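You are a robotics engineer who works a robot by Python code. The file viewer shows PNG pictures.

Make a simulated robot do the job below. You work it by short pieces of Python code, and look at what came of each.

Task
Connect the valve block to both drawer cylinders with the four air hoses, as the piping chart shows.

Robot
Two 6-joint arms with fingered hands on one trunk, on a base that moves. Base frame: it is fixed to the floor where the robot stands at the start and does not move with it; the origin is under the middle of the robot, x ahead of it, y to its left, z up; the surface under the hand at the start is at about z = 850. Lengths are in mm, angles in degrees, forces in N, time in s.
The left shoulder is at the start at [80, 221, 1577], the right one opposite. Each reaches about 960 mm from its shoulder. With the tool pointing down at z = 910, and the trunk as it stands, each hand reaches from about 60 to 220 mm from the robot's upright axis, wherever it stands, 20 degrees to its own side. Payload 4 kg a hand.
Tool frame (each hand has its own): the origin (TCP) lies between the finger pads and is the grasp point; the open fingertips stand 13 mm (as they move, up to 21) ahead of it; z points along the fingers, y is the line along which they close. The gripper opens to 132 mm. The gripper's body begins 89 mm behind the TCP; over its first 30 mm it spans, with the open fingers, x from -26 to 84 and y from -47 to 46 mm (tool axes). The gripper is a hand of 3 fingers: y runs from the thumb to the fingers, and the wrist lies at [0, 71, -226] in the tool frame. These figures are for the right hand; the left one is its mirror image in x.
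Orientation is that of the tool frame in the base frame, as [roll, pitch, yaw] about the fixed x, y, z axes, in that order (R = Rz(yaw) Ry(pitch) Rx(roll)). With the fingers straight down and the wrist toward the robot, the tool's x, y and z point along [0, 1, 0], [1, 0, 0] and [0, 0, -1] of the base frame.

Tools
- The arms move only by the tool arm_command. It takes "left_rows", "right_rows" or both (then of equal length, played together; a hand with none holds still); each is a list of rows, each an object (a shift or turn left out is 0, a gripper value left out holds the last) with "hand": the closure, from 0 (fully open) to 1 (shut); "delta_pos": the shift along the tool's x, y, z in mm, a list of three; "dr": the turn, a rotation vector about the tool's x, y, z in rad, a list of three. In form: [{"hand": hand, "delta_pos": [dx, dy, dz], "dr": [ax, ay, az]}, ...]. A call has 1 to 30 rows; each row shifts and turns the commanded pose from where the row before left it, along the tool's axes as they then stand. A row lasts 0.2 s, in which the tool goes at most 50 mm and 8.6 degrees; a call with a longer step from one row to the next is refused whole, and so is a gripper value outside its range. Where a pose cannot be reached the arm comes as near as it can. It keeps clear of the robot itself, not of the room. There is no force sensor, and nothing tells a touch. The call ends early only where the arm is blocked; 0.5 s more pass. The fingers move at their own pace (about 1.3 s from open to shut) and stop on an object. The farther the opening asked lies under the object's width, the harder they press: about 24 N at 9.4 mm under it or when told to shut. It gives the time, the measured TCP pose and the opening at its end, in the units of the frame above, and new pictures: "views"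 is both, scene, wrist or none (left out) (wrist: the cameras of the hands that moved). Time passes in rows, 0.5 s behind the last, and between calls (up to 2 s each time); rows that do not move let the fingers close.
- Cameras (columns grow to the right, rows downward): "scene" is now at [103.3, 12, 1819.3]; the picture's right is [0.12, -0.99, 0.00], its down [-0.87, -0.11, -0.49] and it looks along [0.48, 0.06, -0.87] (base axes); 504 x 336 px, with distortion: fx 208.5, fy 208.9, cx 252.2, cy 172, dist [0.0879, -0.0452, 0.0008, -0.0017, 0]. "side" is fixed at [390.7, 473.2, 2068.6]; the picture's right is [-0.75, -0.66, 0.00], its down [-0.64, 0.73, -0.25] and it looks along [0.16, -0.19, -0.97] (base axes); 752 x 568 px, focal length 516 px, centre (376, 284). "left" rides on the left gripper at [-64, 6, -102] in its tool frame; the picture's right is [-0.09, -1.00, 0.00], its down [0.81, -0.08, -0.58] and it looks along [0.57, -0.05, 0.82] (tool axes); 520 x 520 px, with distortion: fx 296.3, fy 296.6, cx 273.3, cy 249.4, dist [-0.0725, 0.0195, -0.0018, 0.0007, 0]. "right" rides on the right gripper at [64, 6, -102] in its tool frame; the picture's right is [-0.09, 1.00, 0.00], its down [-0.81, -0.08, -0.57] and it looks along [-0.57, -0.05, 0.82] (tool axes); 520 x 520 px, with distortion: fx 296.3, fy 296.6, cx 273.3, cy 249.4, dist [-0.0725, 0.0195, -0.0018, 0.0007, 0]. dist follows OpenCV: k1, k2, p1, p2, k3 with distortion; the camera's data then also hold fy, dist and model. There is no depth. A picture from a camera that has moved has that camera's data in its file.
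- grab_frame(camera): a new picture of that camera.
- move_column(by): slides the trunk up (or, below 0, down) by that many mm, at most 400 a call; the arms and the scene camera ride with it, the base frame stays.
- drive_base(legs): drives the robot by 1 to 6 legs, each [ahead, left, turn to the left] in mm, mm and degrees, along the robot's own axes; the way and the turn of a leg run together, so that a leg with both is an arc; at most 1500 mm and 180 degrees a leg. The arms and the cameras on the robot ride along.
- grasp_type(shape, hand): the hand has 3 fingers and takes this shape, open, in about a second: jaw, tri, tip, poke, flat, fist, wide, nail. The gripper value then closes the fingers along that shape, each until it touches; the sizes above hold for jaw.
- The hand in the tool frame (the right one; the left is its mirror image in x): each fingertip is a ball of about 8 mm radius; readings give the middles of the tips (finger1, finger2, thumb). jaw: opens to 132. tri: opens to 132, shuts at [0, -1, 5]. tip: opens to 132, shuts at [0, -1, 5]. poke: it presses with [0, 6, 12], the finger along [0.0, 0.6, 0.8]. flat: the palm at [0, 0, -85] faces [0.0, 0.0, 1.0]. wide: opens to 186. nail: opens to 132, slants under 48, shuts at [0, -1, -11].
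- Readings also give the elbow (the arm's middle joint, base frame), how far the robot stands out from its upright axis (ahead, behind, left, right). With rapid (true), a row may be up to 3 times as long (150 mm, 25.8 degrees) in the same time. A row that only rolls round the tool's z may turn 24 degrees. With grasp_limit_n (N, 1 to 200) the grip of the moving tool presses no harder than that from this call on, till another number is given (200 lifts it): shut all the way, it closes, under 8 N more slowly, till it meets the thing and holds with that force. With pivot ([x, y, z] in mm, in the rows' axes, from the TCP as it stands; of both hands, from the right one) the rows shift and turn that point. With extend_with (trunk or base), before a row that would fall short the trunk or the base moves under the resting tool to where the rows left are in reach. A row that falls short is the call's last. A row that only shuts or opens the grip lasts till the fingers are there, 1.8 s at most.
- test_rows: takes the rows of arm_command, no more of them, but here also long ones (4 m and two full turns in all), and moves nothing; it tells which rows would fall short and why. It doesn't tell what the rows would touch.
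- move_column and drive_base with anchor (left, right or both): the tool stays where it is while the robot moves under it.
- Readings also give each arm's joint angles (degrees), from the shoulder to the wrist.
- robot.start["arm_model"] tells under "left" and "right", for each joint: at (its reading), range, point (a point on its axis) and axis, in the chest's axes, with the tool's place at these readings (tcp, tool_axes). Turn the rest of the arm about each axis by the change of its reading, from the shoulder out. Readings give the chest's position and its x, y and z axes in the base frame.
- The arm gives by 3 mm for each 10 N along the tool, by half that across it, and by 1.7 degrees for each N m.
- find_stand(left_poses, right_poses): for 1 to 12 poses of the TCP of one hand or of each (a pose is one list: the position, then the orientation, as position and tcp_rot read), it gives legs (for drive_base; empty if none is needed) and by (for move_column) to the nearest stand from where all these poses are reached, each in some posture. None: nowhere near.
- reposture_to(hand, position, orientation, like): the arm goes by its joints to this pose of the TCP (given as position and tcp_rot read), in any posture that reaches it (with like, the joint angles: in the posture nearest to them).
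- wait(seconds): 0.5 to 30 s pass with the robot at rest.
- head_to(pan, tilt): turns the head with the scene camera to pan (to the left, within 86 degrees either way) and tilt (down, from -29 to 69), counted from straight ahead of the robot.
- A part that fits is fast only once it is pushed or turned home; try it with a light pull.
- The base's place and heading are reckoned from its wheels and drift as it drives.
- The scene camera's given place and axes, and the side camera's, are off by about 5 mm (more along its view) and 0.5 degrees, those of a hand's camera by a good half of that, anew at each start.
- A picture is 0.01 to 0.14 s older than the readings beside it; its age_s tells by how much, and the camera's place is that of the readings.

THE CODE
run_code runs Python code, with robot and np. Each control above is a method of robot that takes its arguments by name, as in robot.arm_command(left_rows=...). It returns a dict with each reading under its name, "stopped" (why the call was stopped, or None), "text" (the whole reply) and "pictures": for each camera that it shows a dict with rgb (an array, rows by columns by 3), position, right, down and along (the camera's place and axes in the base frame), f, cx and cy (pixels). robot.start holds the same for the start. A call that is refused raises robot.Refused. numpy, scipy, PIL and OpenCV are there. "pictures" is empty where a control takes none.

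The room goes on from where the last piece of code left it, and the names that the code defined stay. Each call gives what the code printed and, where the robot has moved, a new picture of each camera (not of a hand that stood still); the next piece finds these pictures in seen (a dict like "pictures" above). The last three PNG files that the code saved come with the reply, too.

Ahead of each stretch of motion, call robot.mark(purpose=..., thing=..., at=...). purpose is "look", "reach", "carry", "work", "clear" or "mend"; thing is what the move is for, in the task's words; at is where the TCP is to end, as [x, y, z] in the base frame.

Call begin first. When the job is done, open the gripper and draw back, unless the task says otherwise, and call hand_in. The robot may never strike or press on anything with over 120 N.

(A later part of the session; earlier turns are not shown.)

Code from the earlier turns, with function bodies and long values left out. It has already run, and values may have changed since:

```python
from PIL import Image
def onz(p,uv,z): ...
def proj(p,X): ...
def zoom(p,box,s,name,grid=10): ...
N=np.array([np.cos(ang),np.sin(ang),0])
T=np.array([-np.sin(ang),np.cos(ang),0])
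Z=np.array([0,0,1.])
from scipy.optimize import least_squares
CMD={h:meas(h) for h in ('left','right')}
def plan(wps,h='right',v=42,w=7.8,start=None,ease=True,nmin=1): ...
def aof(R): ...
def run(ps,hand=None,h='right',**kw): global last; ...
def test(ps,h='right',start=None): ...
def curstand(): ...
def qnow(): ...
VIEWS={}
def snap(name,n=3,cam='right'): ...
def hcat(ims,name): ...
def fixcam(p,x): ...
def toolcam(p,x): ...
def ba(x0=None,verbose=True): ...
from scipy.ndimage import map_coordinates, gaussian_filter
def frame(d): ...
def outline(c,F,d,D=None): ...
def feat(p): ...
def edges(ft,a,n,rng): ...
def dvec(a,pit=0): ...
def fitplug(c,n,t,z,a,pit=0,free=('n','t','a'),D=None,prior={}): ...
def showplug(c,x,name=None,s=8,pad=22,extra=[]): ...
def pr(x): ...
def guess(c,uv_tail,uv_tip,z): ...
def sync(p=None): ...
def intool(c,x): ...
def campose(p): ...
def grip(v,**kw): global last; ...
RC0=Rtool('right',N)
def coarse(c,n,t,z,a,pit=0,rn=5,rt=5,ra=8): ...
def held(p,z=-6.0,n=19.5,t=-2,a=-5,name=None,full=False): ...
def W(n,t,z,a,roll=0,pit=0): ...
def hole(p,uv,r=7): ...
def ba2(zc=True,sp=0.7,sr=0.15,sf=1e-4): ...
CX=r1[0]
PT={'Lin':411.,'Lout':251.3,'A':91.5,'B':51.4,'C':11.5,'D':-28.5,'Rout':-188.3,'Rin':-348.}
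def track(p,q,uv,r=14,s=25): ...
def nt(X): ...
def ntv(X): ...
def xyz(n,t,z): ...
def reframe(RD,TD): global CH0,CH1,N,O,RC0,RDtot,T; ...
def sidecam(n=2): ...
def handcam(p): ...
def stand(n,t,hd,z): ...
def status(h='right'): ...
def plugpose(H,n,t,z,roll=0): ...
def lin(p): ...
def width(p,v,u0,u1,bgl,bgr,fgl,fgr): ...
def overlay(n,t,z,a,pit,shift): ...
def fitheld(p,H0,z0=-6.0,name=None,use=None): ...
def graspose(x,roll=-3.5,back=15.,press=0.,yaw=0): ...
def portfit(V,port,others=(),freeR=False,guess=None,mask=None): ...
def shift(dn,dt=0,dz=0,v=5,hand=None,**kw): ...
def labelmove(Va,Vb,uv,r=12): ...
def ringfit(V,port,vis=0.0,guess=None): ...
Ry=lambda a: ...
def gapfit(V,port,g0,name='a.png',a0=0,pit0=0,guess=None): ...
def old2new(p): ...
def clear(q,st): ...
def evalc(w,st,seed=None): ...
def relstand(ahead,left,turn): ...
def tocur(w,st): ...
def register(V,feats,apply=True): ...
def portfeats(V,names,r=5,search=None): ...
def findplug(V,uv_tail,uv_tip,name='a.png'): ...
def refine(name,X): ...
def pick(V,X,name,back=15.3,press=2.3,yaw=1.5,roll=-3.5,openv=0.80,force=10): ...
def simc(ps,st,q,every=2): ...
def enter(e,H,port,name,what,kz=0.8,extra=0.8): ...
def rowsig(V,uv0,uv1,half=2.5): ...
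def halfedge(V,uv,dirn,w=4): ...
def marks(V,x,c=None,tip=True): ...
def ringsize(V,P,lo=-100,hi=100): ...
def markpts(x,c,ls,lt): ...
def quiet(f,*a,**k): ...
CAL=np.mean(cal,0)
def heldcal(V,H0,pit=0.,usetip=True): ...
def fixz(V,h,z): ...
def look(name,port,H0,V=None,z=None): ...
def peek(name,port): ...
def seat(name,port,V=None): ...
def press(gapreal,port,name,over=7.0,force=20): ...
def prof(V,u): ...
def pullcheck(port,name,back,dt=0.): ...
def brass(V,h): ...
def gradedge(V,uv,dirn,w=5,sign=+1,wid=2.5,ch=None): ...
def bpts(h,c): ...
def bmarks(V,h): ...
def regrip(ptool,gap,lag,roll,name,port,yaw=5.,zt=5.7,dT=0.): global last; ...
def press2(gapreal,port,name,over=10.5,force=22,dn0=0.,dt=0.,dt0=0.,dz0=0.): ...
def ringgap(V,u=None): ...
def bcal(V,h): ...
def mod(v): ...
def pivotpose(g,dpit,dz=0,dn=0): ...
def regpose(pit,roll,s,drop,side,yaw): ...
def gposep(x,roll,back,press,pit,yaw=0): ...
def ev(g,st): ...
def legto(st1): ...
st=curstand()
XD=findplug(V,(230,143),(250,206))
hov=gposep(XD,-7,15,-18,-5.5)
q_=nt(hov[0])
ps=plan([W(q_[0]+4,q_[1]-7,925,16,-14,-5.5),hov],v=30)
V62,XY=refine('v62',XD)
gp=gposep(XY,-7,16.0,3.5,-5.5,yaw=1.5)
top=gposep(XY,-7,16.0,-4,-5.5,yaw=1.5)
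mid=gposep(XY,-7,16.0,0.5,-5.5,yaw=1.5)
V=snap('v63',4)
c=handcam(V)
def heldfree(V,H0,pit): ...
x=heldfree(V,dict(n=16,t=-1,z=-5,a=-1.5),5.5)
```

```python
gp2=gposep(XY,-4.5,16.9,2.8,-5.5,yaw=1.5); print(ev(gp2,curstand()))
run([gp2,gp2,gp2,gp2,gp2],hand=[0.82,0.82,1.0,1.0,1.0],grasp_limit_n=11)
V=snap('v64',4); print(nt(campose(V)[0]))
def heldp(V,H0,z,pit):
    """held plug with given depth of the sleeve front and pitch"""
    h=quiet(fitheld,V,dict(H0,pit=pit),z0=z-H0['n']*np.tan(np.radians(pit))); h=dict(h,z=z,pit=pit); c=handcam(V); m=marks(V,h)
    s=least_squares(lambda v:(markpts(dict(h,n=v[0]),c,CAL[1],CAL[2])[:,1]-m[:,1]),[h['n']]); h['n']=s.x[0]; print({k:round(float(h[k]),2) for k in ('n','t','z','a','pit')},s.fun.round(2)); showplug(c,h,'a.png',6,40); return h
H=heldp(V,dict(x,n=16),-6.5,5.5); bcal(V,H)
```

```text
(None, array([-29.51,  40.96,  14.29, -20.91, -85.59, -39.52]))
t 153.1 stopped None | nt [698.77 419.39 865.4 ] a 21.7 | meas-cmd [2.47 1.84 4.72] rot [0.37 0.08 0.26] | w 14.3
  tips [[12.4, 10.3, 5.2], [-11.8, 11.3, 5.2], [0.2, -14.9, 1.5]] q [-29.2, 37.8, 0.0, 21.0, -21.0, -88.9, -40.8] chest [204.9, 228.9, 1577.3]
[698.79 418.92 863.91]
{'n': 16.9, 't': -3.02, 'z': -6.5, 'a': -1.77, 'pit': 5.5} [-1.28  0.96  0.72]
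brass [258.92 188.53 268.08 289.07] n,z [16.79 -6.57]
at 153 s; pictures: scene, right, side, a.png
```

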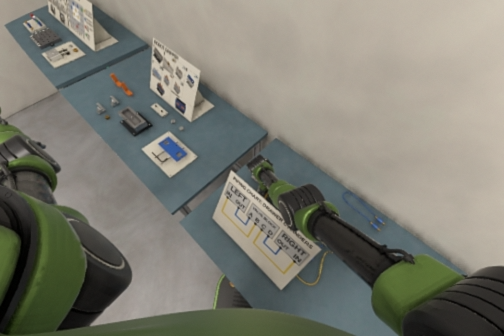

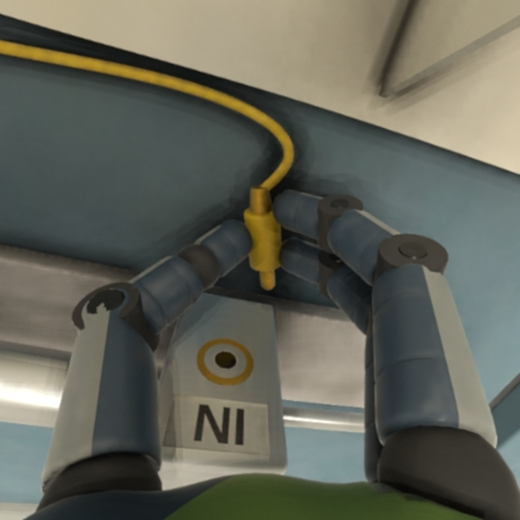

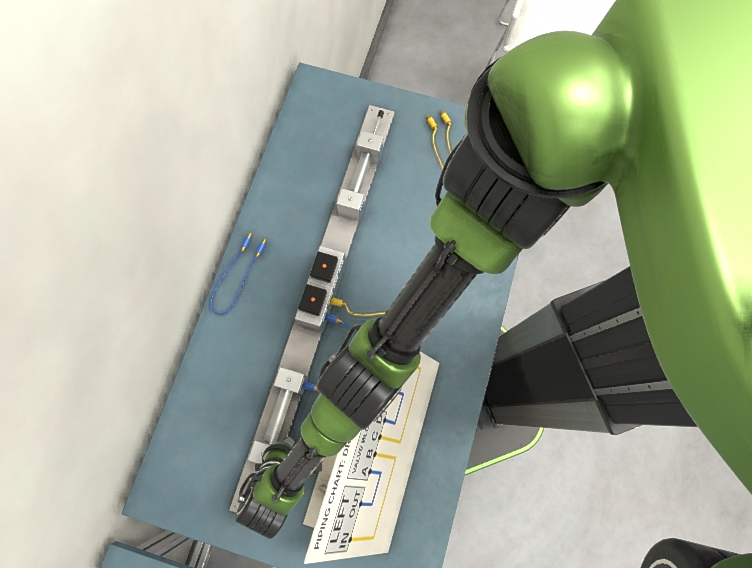

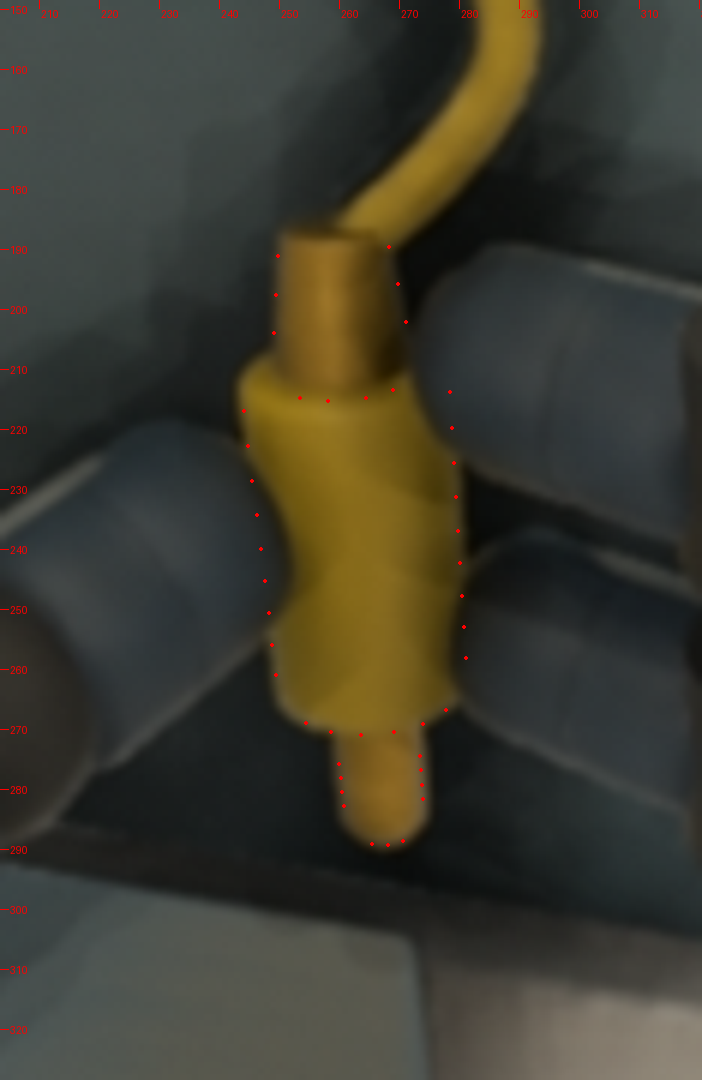

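```python
p0,R0=campose(V); CMD['right']=(p0+[0,0,-3.5],CMD['right'][1])
goal=plugpose(H,708,PT['Lin'],899.5,-8)
ps=plan([(p0+12*Z-2*N,CMD['right'][1]),goal],v=16,w=5); simc(ps,curstand(),qnow(),every=1)
robot.mark(purpose='carry',thing='yellow air hose from port B, second plug, to left cylinder port IN',at=[float(v) for v in goal[0]])
run(ps)
V=snap('v65',5); H2=heldp(V,H,-6.5,5.5); bcal(V,H2)
```

```text
0 [698. 419. 868.] [-29.  37.  23. -21. -90. -41.] err 0.1 clear 33
1 [696. 419. 882.] [-29.  33.  35. -20. -97. -42.] err 0.0 clear 34
2 [695. 417. 892.] [ -29.   30.   42.  -17. -102.  -39.] err 0.0 clear 36
3 [694. 416. 901.] [ -28.   28.   47.  -15. -105.  -36.] err 0.0 clear 35
4 [692. 414. 907.] [ -27.   26.   51.  -12. -107.  -32.] err 0.0 clear 33
5 [692. 412. 908.] [ -27.   25.   52.  -11. -108.  -30.] err 0.2 clear 33
min clear 33
t 155.6 stopped None | nt [689.08 409.71 909.7 ] a 2.1 | meas-cmd [-2.63 -2.65  1.83] rot [-0.03  0.14  0.45] | w 12.4
  tips [[12.4, 10.3, 5.2], [-11.7, 12.2, 5.1], [-0.8, -13.9, 2.6]] q [-26.8, 23.2, 0.0, 55.4, -10.8, -109.0, -30.3] chest [206.1, 230.2, 1576.6]
{'n': 16.42, 't': -2.49, 'z': -6.5, 'a': -2.36, 'pit': 5.5} [-0.42  1.14 -0.7 ]
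brass [260.94 187.09 268.75 288.86] n,z [15.87 -5.68]
at 156 s; pictures: scene, right, side, a.png
```

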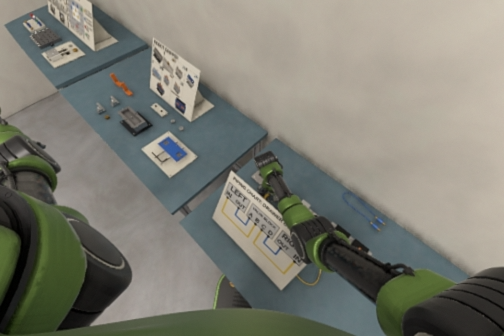

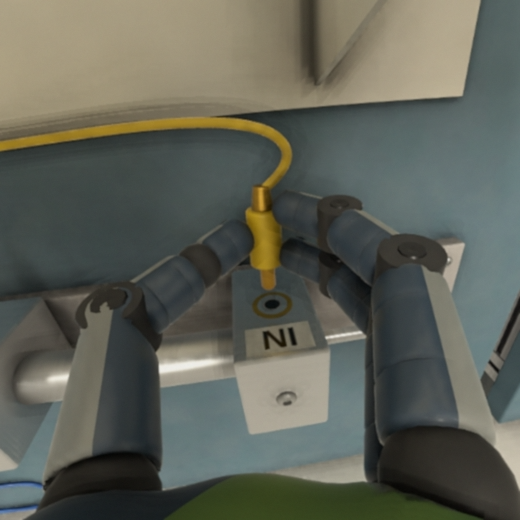

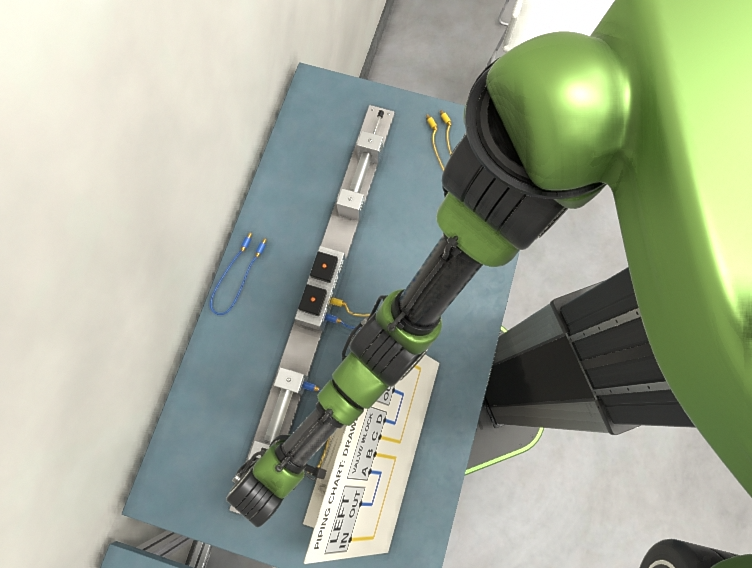

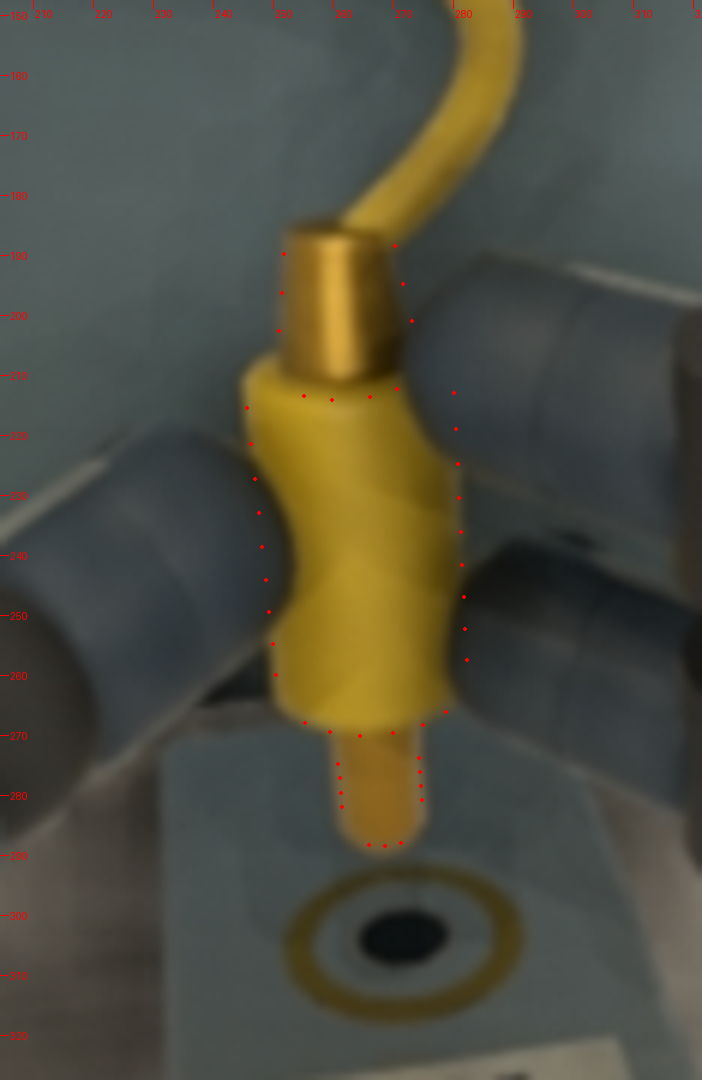

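```python
def m4pts(h,c):
    d=dvec(h['a'],h['pit']); F=xyz(h['n'],h['t'],h['z']); u=np.cross(np.cross(d,F-c['position']),d); u/=-np.linalg.norm(u)*np.sign(u@(F-c['position']))
    return proj(c,np.array([F-37*d+3.7*u,F-26.3*d+5*u,F+7.0*u,F+13.68*d+2.55*u]))
def m4(V,h):
    c=handcam(V); p=m4pts(h,c); dd=p[3]-p[0]; rgb=V['rgb'].astype(float); gr=gaussian_filter(rgb[...,1],.3)/(gaussian_filter(rgb[...,0],.3)+1)
    return np.array([gradedge(V,p[0],dd,6,+1),gradedge(V,p[1],dd,6,+1,2.5,ch=gr),gradedge(V,p[2],dd,4,-1,2.5,ch=rgb[...,1]),gradedge(V,p[3],dd,4,-1,1.2,ch=rgb[...,0]-rgb[...,2])])
known={'v43':dict(n=15.9,t=-.9,z=-9.3,a=1.4,pit=0),'v44':dict(n=15.8,t=-.8,z=-9.6,a=1.4,pit=0),'v54':dict(n=14.1,t=-5,z=-8.4,a=-5,pit=0),'v55':dict(n=13.9,t=-4.5,z=-8.7,a=-4.3,pit=0),'v57':dict(n=13.5,t=-4.5,z=-8.7,a=-4.1,pit=0),'v63':dict(n=15.7,t=-1.4,z=-6.9,a=-.6,pit=5.5),'v64':dict(n=16.8,t=-3,z=-6.5,a=-1.8,pit=5.5),'v65':dict(H2)}
for k,h in known.items():
    Vk=VIEWS[k]; m=m4(Vk,h); p=m4pts(h,handcam(Vk)); r=m[:,1]-p[:,1]; print(k,m[:,1].round(2),'res',(r-r.mean()).round(2),'mean %.2f'%r.mean())
hcat([zoom(VIEWS[k],(240,175,295,295),7,None) for k in ('v44','v55','v64','v65')],'a.png')
c=handcam(V); p0=m4pts(H2,c)[:,1]
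for k,dv in (('n',1),('z',1),('pit',1)): print(k,(m4pts(dict(H2,**{k:H2[k]+dv}),c)[:,1]-p0).round(2))
```

```text
v43 [187.72 213.16 268.3  282.33] res [-0.52 -0.54  1.57 -0.51] mean 0.64
v44 [186.6  211.22 265.63 281.41] res [ 0.   -0.81  0.58  0.23] mean -0.44
v54 [184.63 210.37 265.69 281.65] res [-0.12 -0.5   0.54  0.09] mean 0.10
v55 [183.29 208.47 263.99 280.58] res [ 0.08 -0.87  0.34  0.45] mean -0.55
v57 [182.31 207.58 263.49 281.12] res [-0.27 -1.22  0.2   1.29] mean -0.21
v63 [186.77 212.28 267.82 286.02] res [ 1.1   0.33 -0.5  -0.94] mean 0.29
v64 [188.53 214.47 270.49 289.07] res [ 0.11 -0.09 -0.1   0.08] mean -0.19
v65 [187.09 212.36 269.09 288.86] res [ 0.18 -0.81 -0.32  0.96] mean -0.64
n [2.33 2.14 1.72 1.52]
z [1.02 1.17 1.42 1.41]
pit [-0.65 -0.62 -0.23  0.22]
at 156 s; pictures: a.png
```

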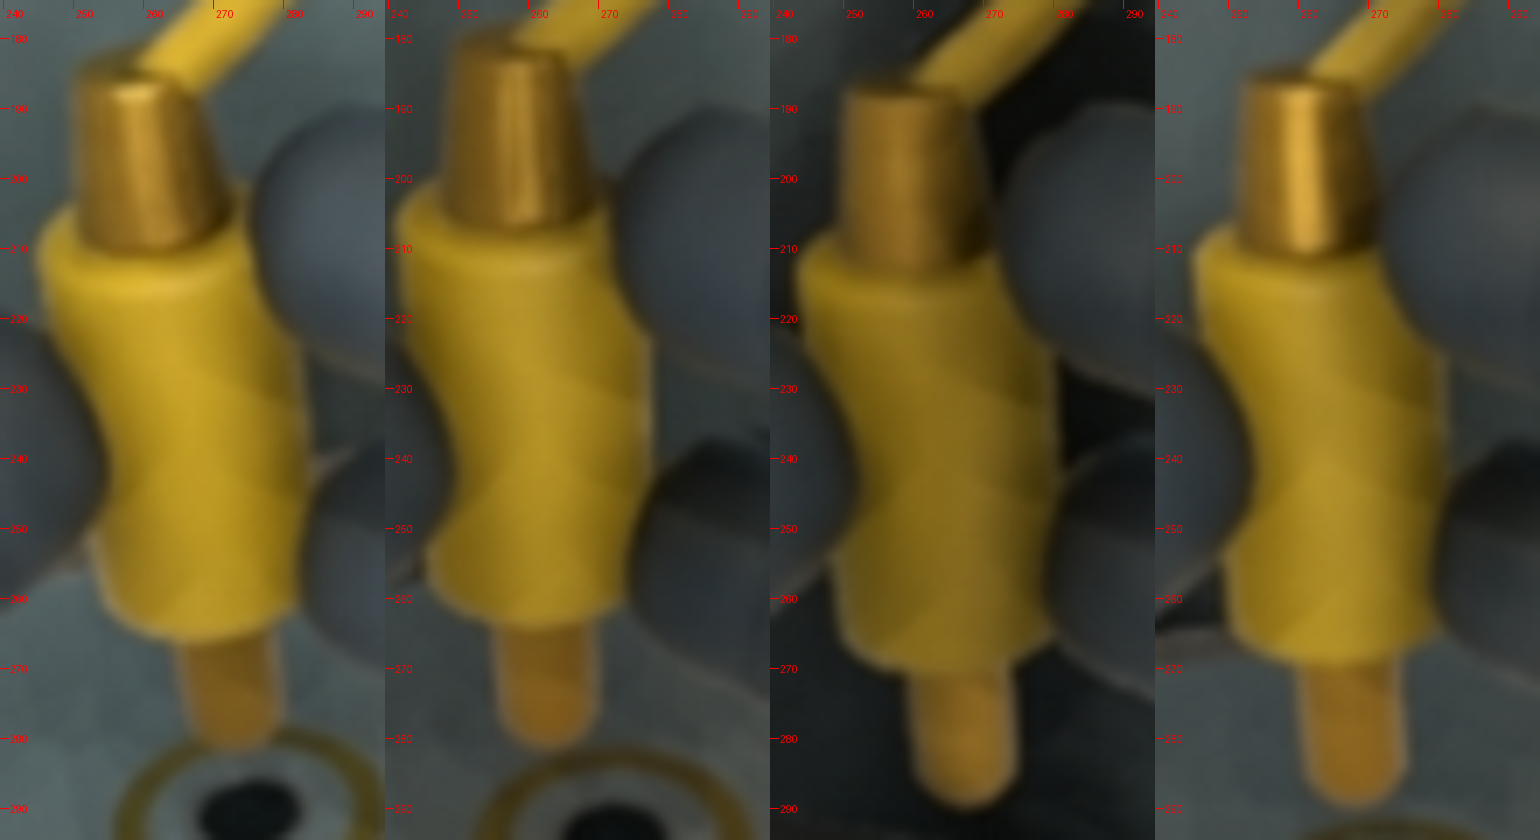

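```python
def widthat(V,h,s_,r,w=3.5,n=5,ds=1.0):
    c=handcam(V); d=dvec(h['a'],h['pit']); F=xyz(h['n'],h['t'],h['z']); o=c['position']; out=[]
    rgb=V['rgb'].astype(float); ch=(rgb[...,0]+rgb[...,1])/2-rgb[...,2]
    for k in np.linspace(-ds,ds,n):
        C=F+(s_+k)*d; s=np.cross(d,C-o); s/=np.linalg.norm(s); dist=np.linalg.norm(C-o); rr=r/np.sqrt(1-(r/dist)**2)
        a,b=proj(c,np.array([C+rr*s,C-rr*s])); u=(a-b)/np.linalg.norm(a-b)
        ea=gradedge(V,a,u,w,-1,0.3,ch=rgb[...,0]); eb=gradedge(V,b,-u,w,-1,0.3,ch=rgb[...,0])
        fa=gradedge(V,a,u,w,-1,0.3,ch=ch); fb=gradedge(V,b,-u,w,-1,0.3,ch=ch)
        out.append((np.linalg.norm(ea-eb)/np.linalg.norm(a-b),np.linalg.norm(fa-fb)/np.linalg.norm(a-b)))
    return np.mean(out,0)
for k,h in known.items():
    print(k,'tip',widthat(VIEWS[k],h,8.5,3.25).round(3),'tail',widthat(VIEWS[k],h,-33.5,4.05).round(3),'sleeve',widthat(VIEWS[k],h,-3.0,7.4,ds=.5).round(3))
```

```text
v43 tip [0.96 0.93] tail [0.84 0.9 ] sleeve [0.97 0.95]
v44 tip [1.15 1.  ] tail [0.95 0.93] sleeve [0.97 0.93]
v54 tip [0.94 0.93] tail [0.83 0.88] sleeve [0.92 0.91]
v55 tip [1.13 1.  ] tail [0.94 0.91] sleeve [0.89 0.89]
v57 tip [1.14 0.99] tail [1.  0.9] sleeve [0.87 0.88]
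v63 tip [1.11 0.98] tail [0.96 0.89] sleeve [1.03 0.99]
v64 tip [1.12 0.98] tail [1.   0.91] sleeve [0.94 0.92]
v65 tip [1.11 1.01] tail [0.94 0.9 ] sleeve [0.93 0.92]
at 156 s; pictures: none, as the robot has not moved
```

```python
def look2(name,port,h,V=None,refit=True):
    V=V or snap(name,5); c=handcam(V); h=dict(h)
    if refit:
        hh=quiet(fitheld,V,h,z0=h['z']-h['n']*np.tan(np.radians(h['pit']))); h['t'],h['a']=hh['t'],hh['a']
        m=m4(V,h); cal=np.array([-0.45,-1.35,0,-0.15]); w=np.array([1,1,1,1.])
        s=least_squares(lambda v:(m4pts(dict(h,n=v[0]),c)[:,1]+cal-m[:,1])*w,[h['n']]); h['n']=s.x[0]; print('marks',m.round(1).ravel(),'res',s.fun.round(2),'tip u model %.1f'%m4pts(h,c)[3,0])
    cw=fixcam(V,CX); tp,tR=campose(V)
    F=tp+tR@(RC0.T@(h['n']*N+h['t']*T+h['z']*Z)); d=tR@RC0.T@dvec(h['a'],h['pit']); tip=F+d*13.68
    P,sd_=ringsize(V,ringfit(V,port),-110,110)
    print({k:round(float(h[k]),2) for k in ('n','t','z','a','pit')},'port',nt(P),'in tool',tR.T@(P-tp),'ring px',proj(cw,P),'sd %.3f'%sd_,'dir deg',np.degrees(ntv(d)[1:]),'tip-hole',ntv(tip-P))
    zoom(V,(235,240,305,320),12,'a.png'); return V,h,ntv(tip-P)
H=dict(H2,z=-6.3,pit=6.5)
V,H,e=look2('v65','Lin',H,V=V)
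shift(-e[0]-3.2,-e[1]*0.8,-e[2]+0.1)
V,H,e=look2('v66','Lin',H)
```

```text
marks [261.  187.1 262.9 212.4 267.2 269.1 268.7 288.9] res [-0.46 -0.31  1.    0.02] tip u model 268.7
{'n': 16.4, 't': -2.5, 'z': -6.3, 'a': -2.36, 'pit': 6.5} port [733.36 409.85 899.1 ] in tool [-43.86  -2.82   6.04] ring px [271.75 303.99] sd 0.020 dir deg [-1.05  0.77] tip-hole [-13.67  -0.94   2.53]
t 157.0 stopped None | nt [701.67 411.04 906.3 ] a 2.3 | meas-cmd [-0.52 -2.07  0.86] rot [-0.01  0.17  0.25] | w 12.1
  tips [[12.4, 10.3, 5.2], [-11.7, 12.2, 5.1], [-0.8, -13.9, 2.6]] q [-25.8, 24.8, 0.0, 52.5, -11.2, -107.4, -31.1] chest [206.2, 230.3, 1576.6]
marks [261.3 186.9 263.1 211.8 267.1 269.  268.6 289.5] res [-0.43  0.13  1.03 -0.7 ] tip u model 268.6
{'n': 16.35, 't': -2.5, 'z': -6.3, 'a': -2.58, 'pit': 6.5} port [732.48 409.47 899.06] in tool [-32.48  -3.68   3.97] ring px [267.71 290.87] sd 0.034 dir deg [-1.14  0.73] tip-hole [-2.63  0.57 -0.45]
at 157 s; pictures: scene, right, side, a.png
```

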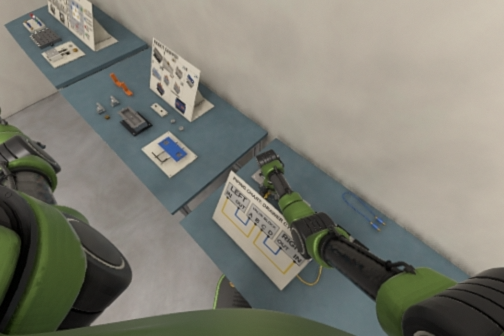

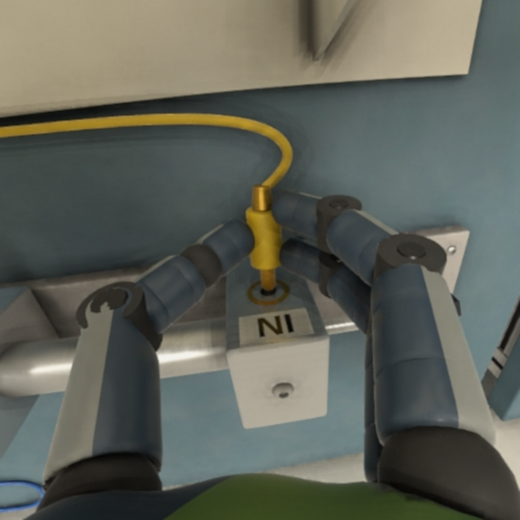

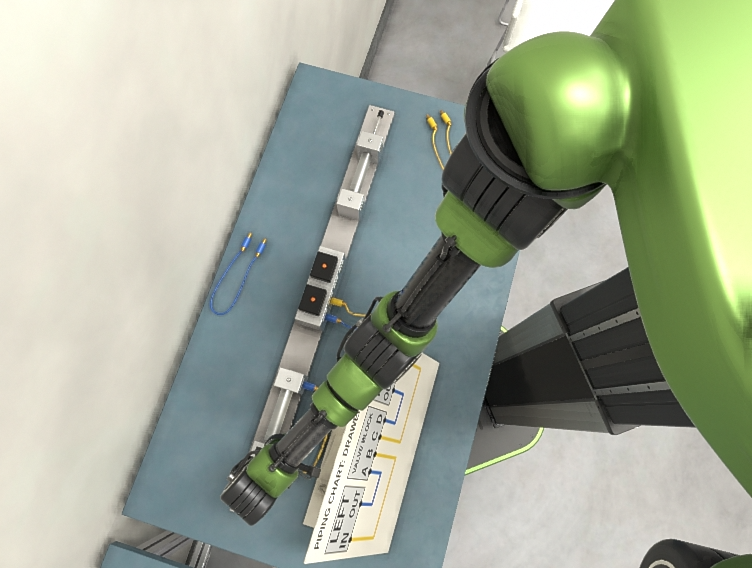

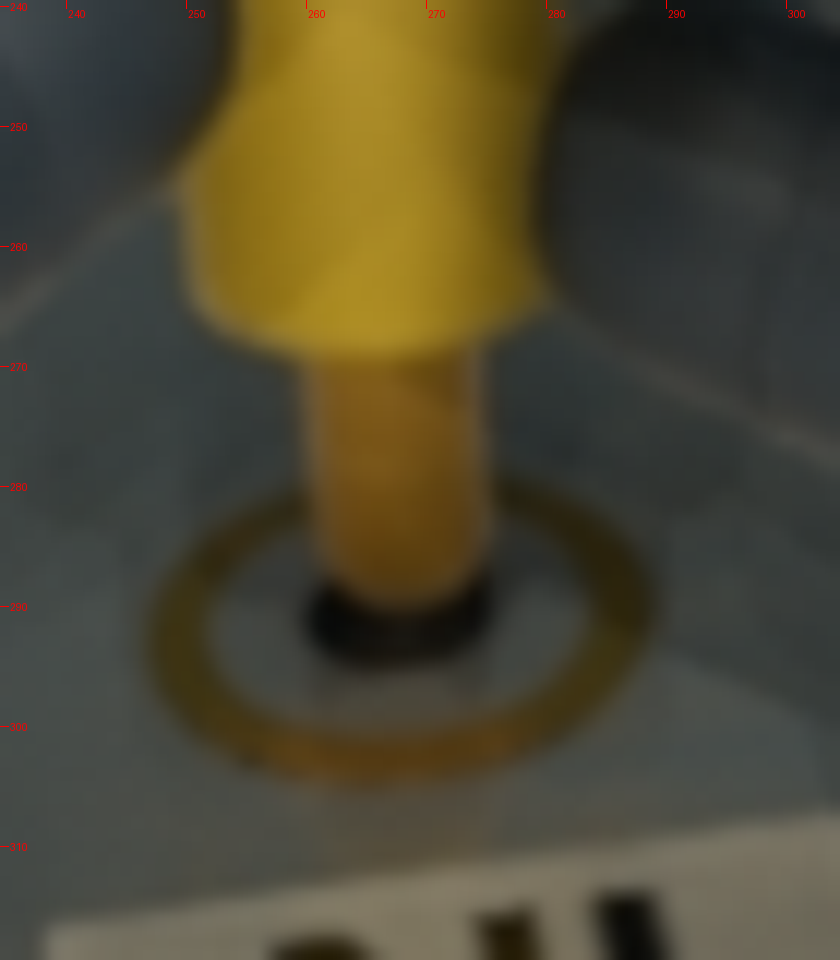

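```python
robot.mark(purpose='work',thing='push the yellow plug into left cylinder port IN',at=[float(v) for v in CMD['right'][0]+17*N])
shift(3.0,-0.4,0.0)
def peek2(name,port):
    V=snap(name,4); c=fixcam(V,CX); tp,tR=campose(V); P,sd_=ringsize(V,ringfit(V,port),-100,100)
    print('port in tool',tR.T@(P-tp),'ring px',proj(c,P),'marks',m4(V,H).round(1).ravel()); zoom(V,(235,240,305,320),12,'a.png'); return V
V=peek2('v67','Lin')
```

```text
t 157.7 stopped None | nt [703.23 411.07 905.8 ] a 2.1 | meas-cmd [-1.95 -1.64  0.36] rot [0.07 0.14 0.45] | w 12.0
  tips [[12.4, 10.3, 5.2], [-11.7, 12.2, 5.1], [-0.8, -13.9, 2.6]] q [-25.5, 24.9, 0.0, 52.3, -11.4, -107.4, -31.3] chest [206.2, 230.3, 1576.6]
port in tool [-30.62  -3.09   5.12] ring px [268.55 286.42] marks [261.3 186.9 263.  211.5 267.1 268.9 268.6 289.3]
at 158 s; pictures: scene, side, a.png
```

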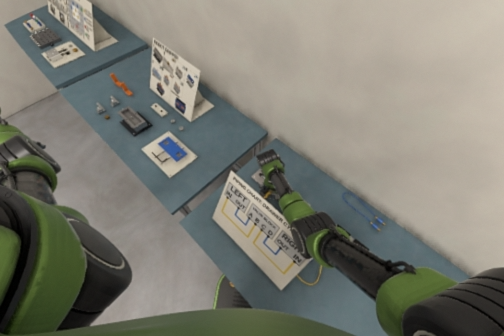

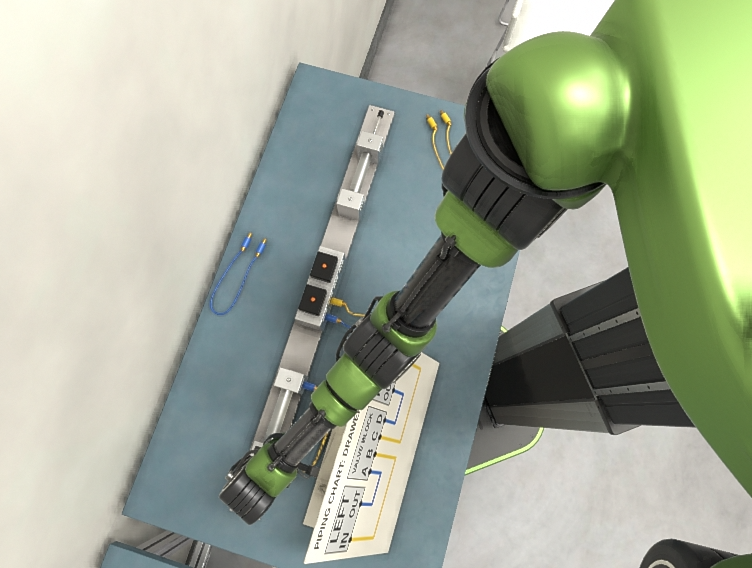

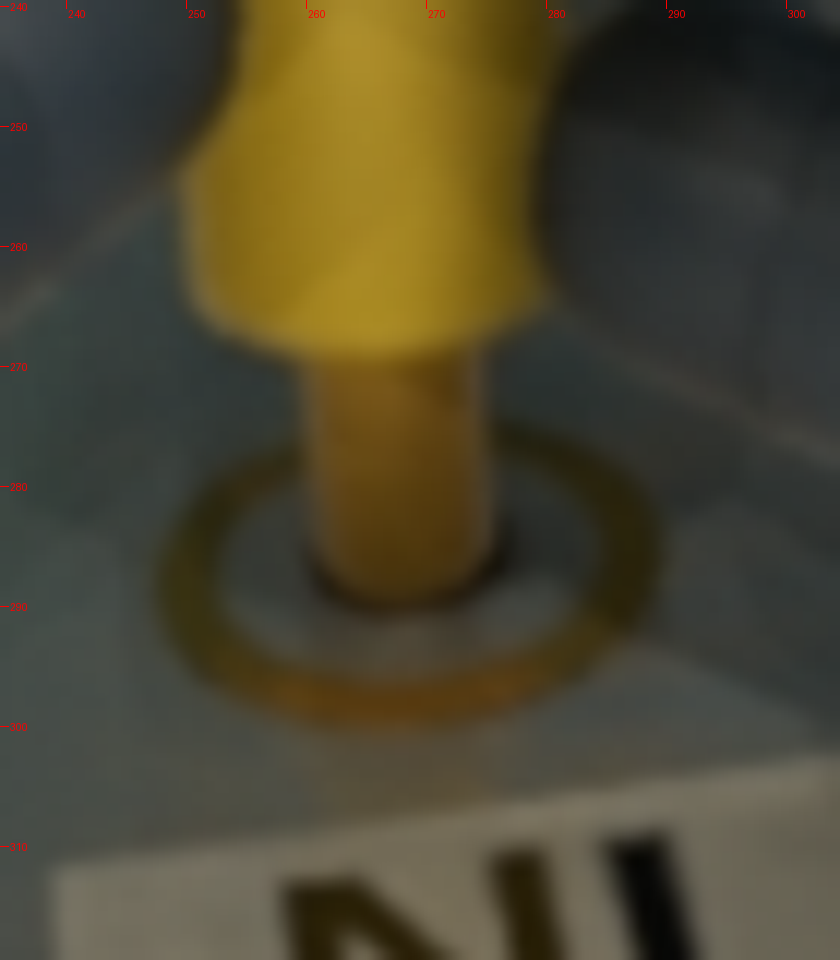

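```python
shift(2.0,0.1,-0.4)
V=peek2('v68','Lin')
```

```text
t 158.7 stopped None | nt [705.97 410.54 906.6 ] a 2.1 | meas-cmd [-1.21 -2.27  1.56] rot [0.07 0.14 0.45] | w 8.1
  tips [[11.6, 4.4, 2.3], [-11.9, 4.7, 2.7], [-0.3, -6.1, 0.2]] q [-25.4, 25.1, 0.0, 52.0, -11.5, -107.2, -31.4] chest [206.1, 230.4, 1576.6]
port in tool [-29.15  -3.37   5.74] ring px [267.67 283.38] marks [261.5 189.1 263.3 215.6 267.4 272.2 268.5 288.7]
at 159 s; pictures: scene, right, side, a.png
```

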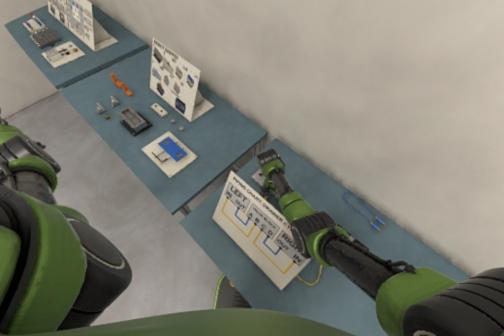

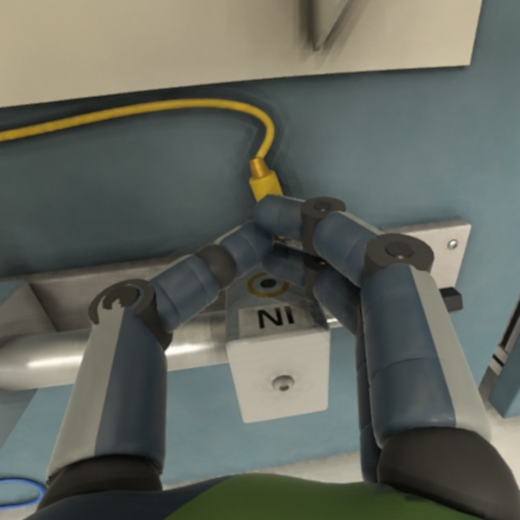

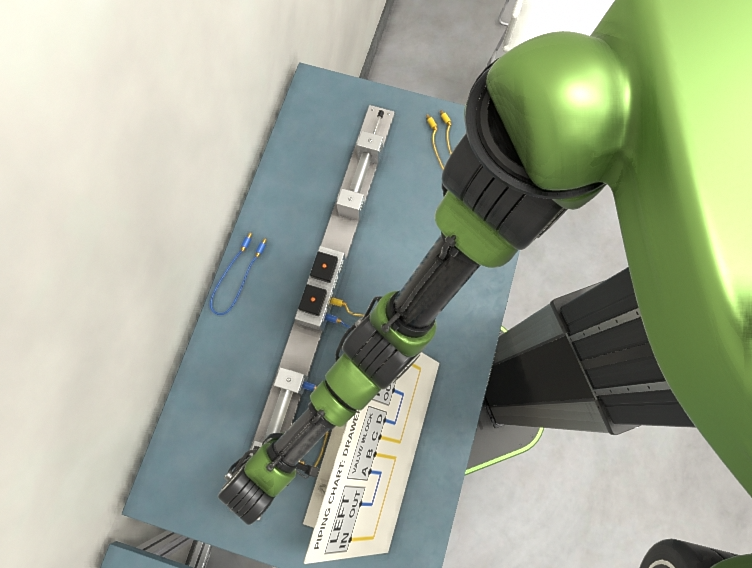

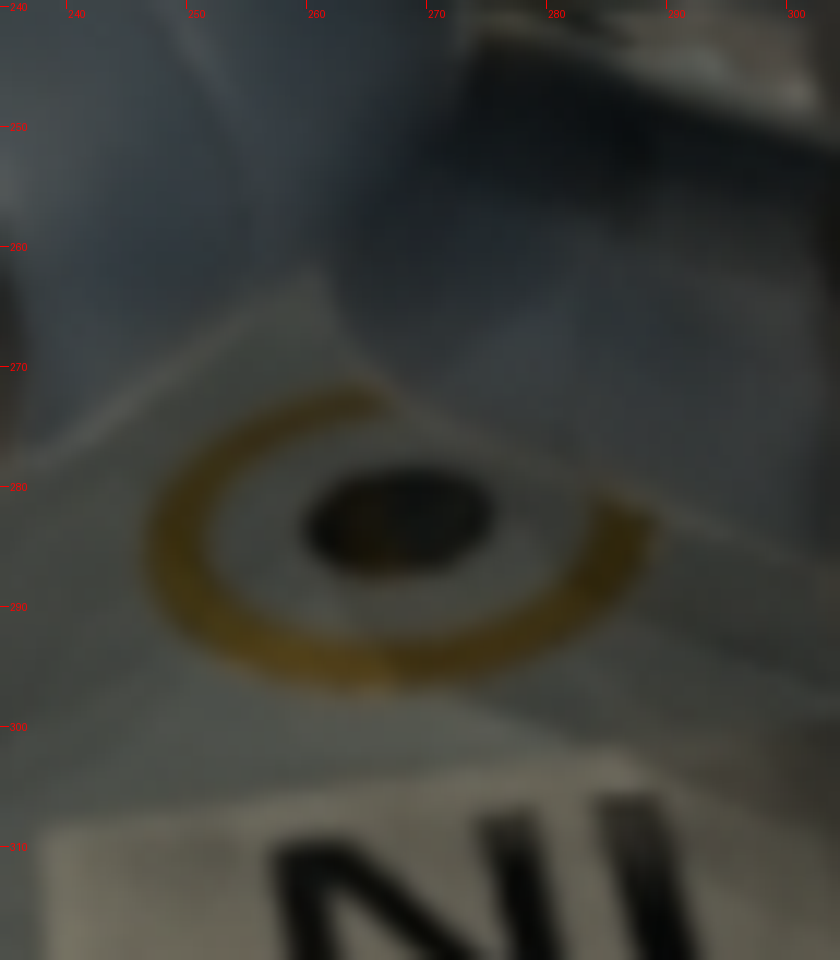

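```python
p,R=CMD['right']
robot.mark(purpose='mend',thing='pick up the dropped yellow plug in front of left cylinder port IN',at=[float(v) for v in xyz(697,418,865)])
g=W(697,415,908,10,-7,-5.5); print(ev(g,curstand()))
run(plan([g],v=12),hand=0.8,grasp_limit_n=10)
last=robot.grasp_type(shape='nail',hand='right'); print(last['text'])
V=snap('v69',4); Image.fromarray(V['rgb']).resize((1040,1040),Image.LANCZOS).save('r.png')
```

```text
(np.float64(36.53819086308967), array([ -27.48,   27.12,   49.23,  -15.  , -106.52,  -37.2 ]))
t 159.7 stopped None | nt [696.23 412.41 910.  ] a 9.6 | meas-cmd [-0.77 -2.59  2.  ] rot [0.06 0.25 0.45] | w 26.9
  tips [[12.0, 20.4, 5.3], [-12.3, 21.0, 5.3], [0.7, -22.4, 4.0]] q [-27.1, 25.6, 0.0, 51.6, -14.8, -107.2, -37.4] chest [205.6, 230.5, 1576.5]
time_s: 160.6
left_position: [-329.3, 943.0, 1206.8]
left_tcp_rot: [-180.0, 0.1, 152.9]
left_gripper_width: 131.7
left_shape: jaw
left_fingertips: [[-11.6, 73.1, 4.8], [11.7, 74.1, 4.6], [0.1, -75.6, 4.3]]
left_joint angles: [56.8, 62.9, 0.0, 32.6, -36.4, -115.0, -66.8]
left_elbow: [-125.8, 702.5, 1438.1]
right_position: [445.6, 670.7, 910.0]
right_tcp_rot: [173.1, -5.8, -145.0]
right_gripper_width: 131.4
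right_shape: nail
right_fingertips: [[11.6, 71.2, 6.0], [-12.8, 71.4, 6.5], [-0.1, -72.6, 4.4]]
right_joint angles: [-27.1, 25.6, 0.0, 51.5, -14.8, -107.2, -37.4]
right_elbow: [441.4, 389.8, 1255.7]
trunk travel left (down, up): [-830.0, 10.0]
robot x, y, heading: [209.9, 224.1, 62.8]
stands out: [610.0, 290.0, 859.0, 314.0]
chest position: [206.1, 230.3, 1576.6]
chest axes: [[0.4572, 0.8894, -0.0027], [-0.8894, 0.4572, -0.0023], [-0.0009, 0.0034, 1.0]]
head pan, tilt: [6.9, 60.7]
at 161 s; pictures: scene, right, side, r.png
```

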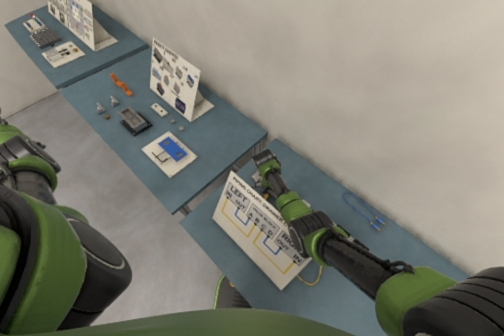

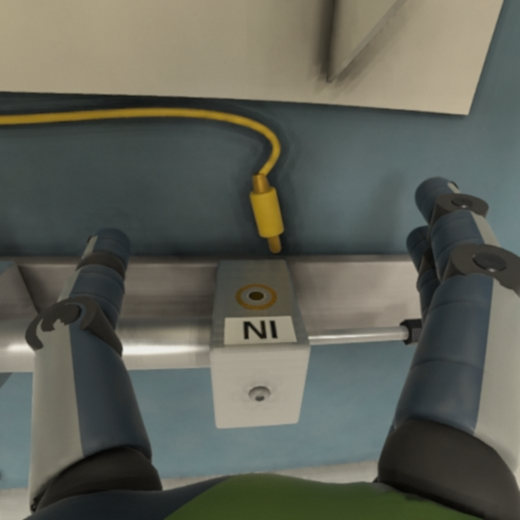

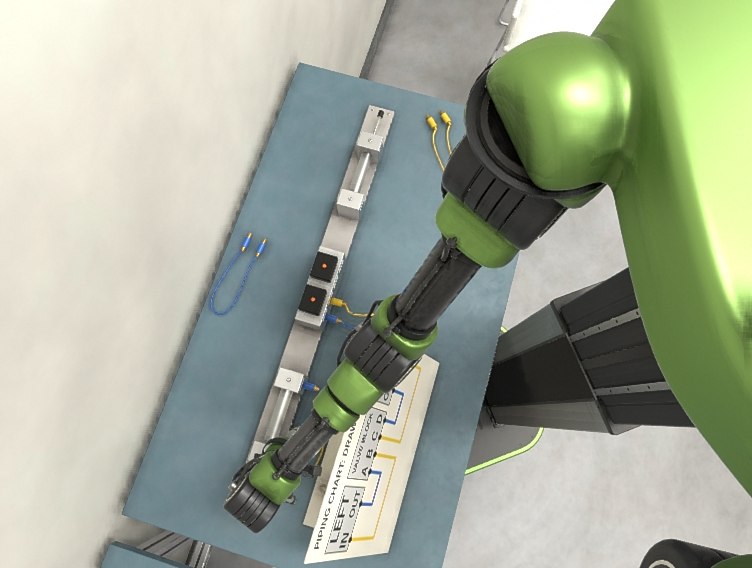

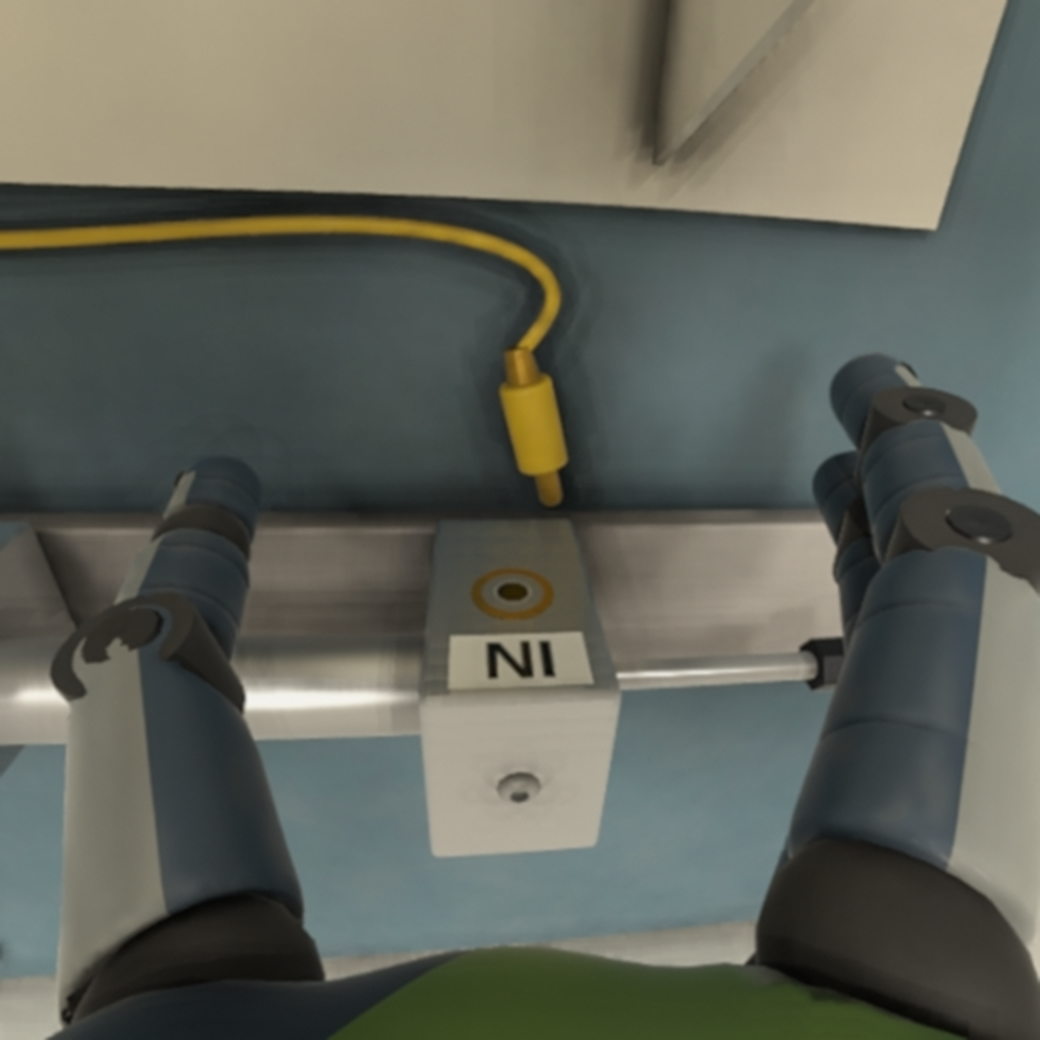

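```python
XD=findplug(V,(258.5,175),(276.5,251))
hov=gposep(XD,-5,15,-14,-5,yaw=0); print(nt(hov[0]),ev(hov,curstand()))
ps=plan([hov],v=9); run(ps,hand=0.81)
last=robot.wait(seconds=0.5) if last['right_gripper_width']>27 else last
V=snap('v70',4); print(last['right_fingertips'],last['right_gripper_width']); Image.fromarray(V['rgb']).resize((1040,1040),Image.LANCZOS).save('r.png')
```

```text
{'n': 716.07, 't': 419.82, 'z': 857.5, 'a': 14.91, 'pit': 0.0, 'rs': 7.4, 'ls': 26.2, 'rt': 3.25, 'lt': 13.7, 'ra': 5.0, 'rb': 3.7, 'la': 10.0, 'rms': 0.25}
[701.85 416.45 877.62] (np.float64(40.108752479557), array([-28.24,  33.6 ,  32.24, -18.08, -96.65, -38.03]))
t 162.2 stopped None | nt [701.24 414.79 878.  ] a 14.8 | meas-cmd [-0.62 -1.67  0.38] rot [0.19 0.09 0.13] | w 32.8
  tips [[11.6, 23.0, -10.8], [-11.7, 24.7, -11.6], [-0.5, -25.6, -12.4]] q [-28.0, 31.7, 0.0, 35.4, -18.0, -97.6, -38.5] chest [206.1, 230.6, 1576.6]
[[12.6, 21.1, -11.4], [-11.9, 20.4, -11.0], [-0.7, -22.4, -11.1]] 26.9
at 163 s; pictures: scene, right, side, a.png, r.png
```

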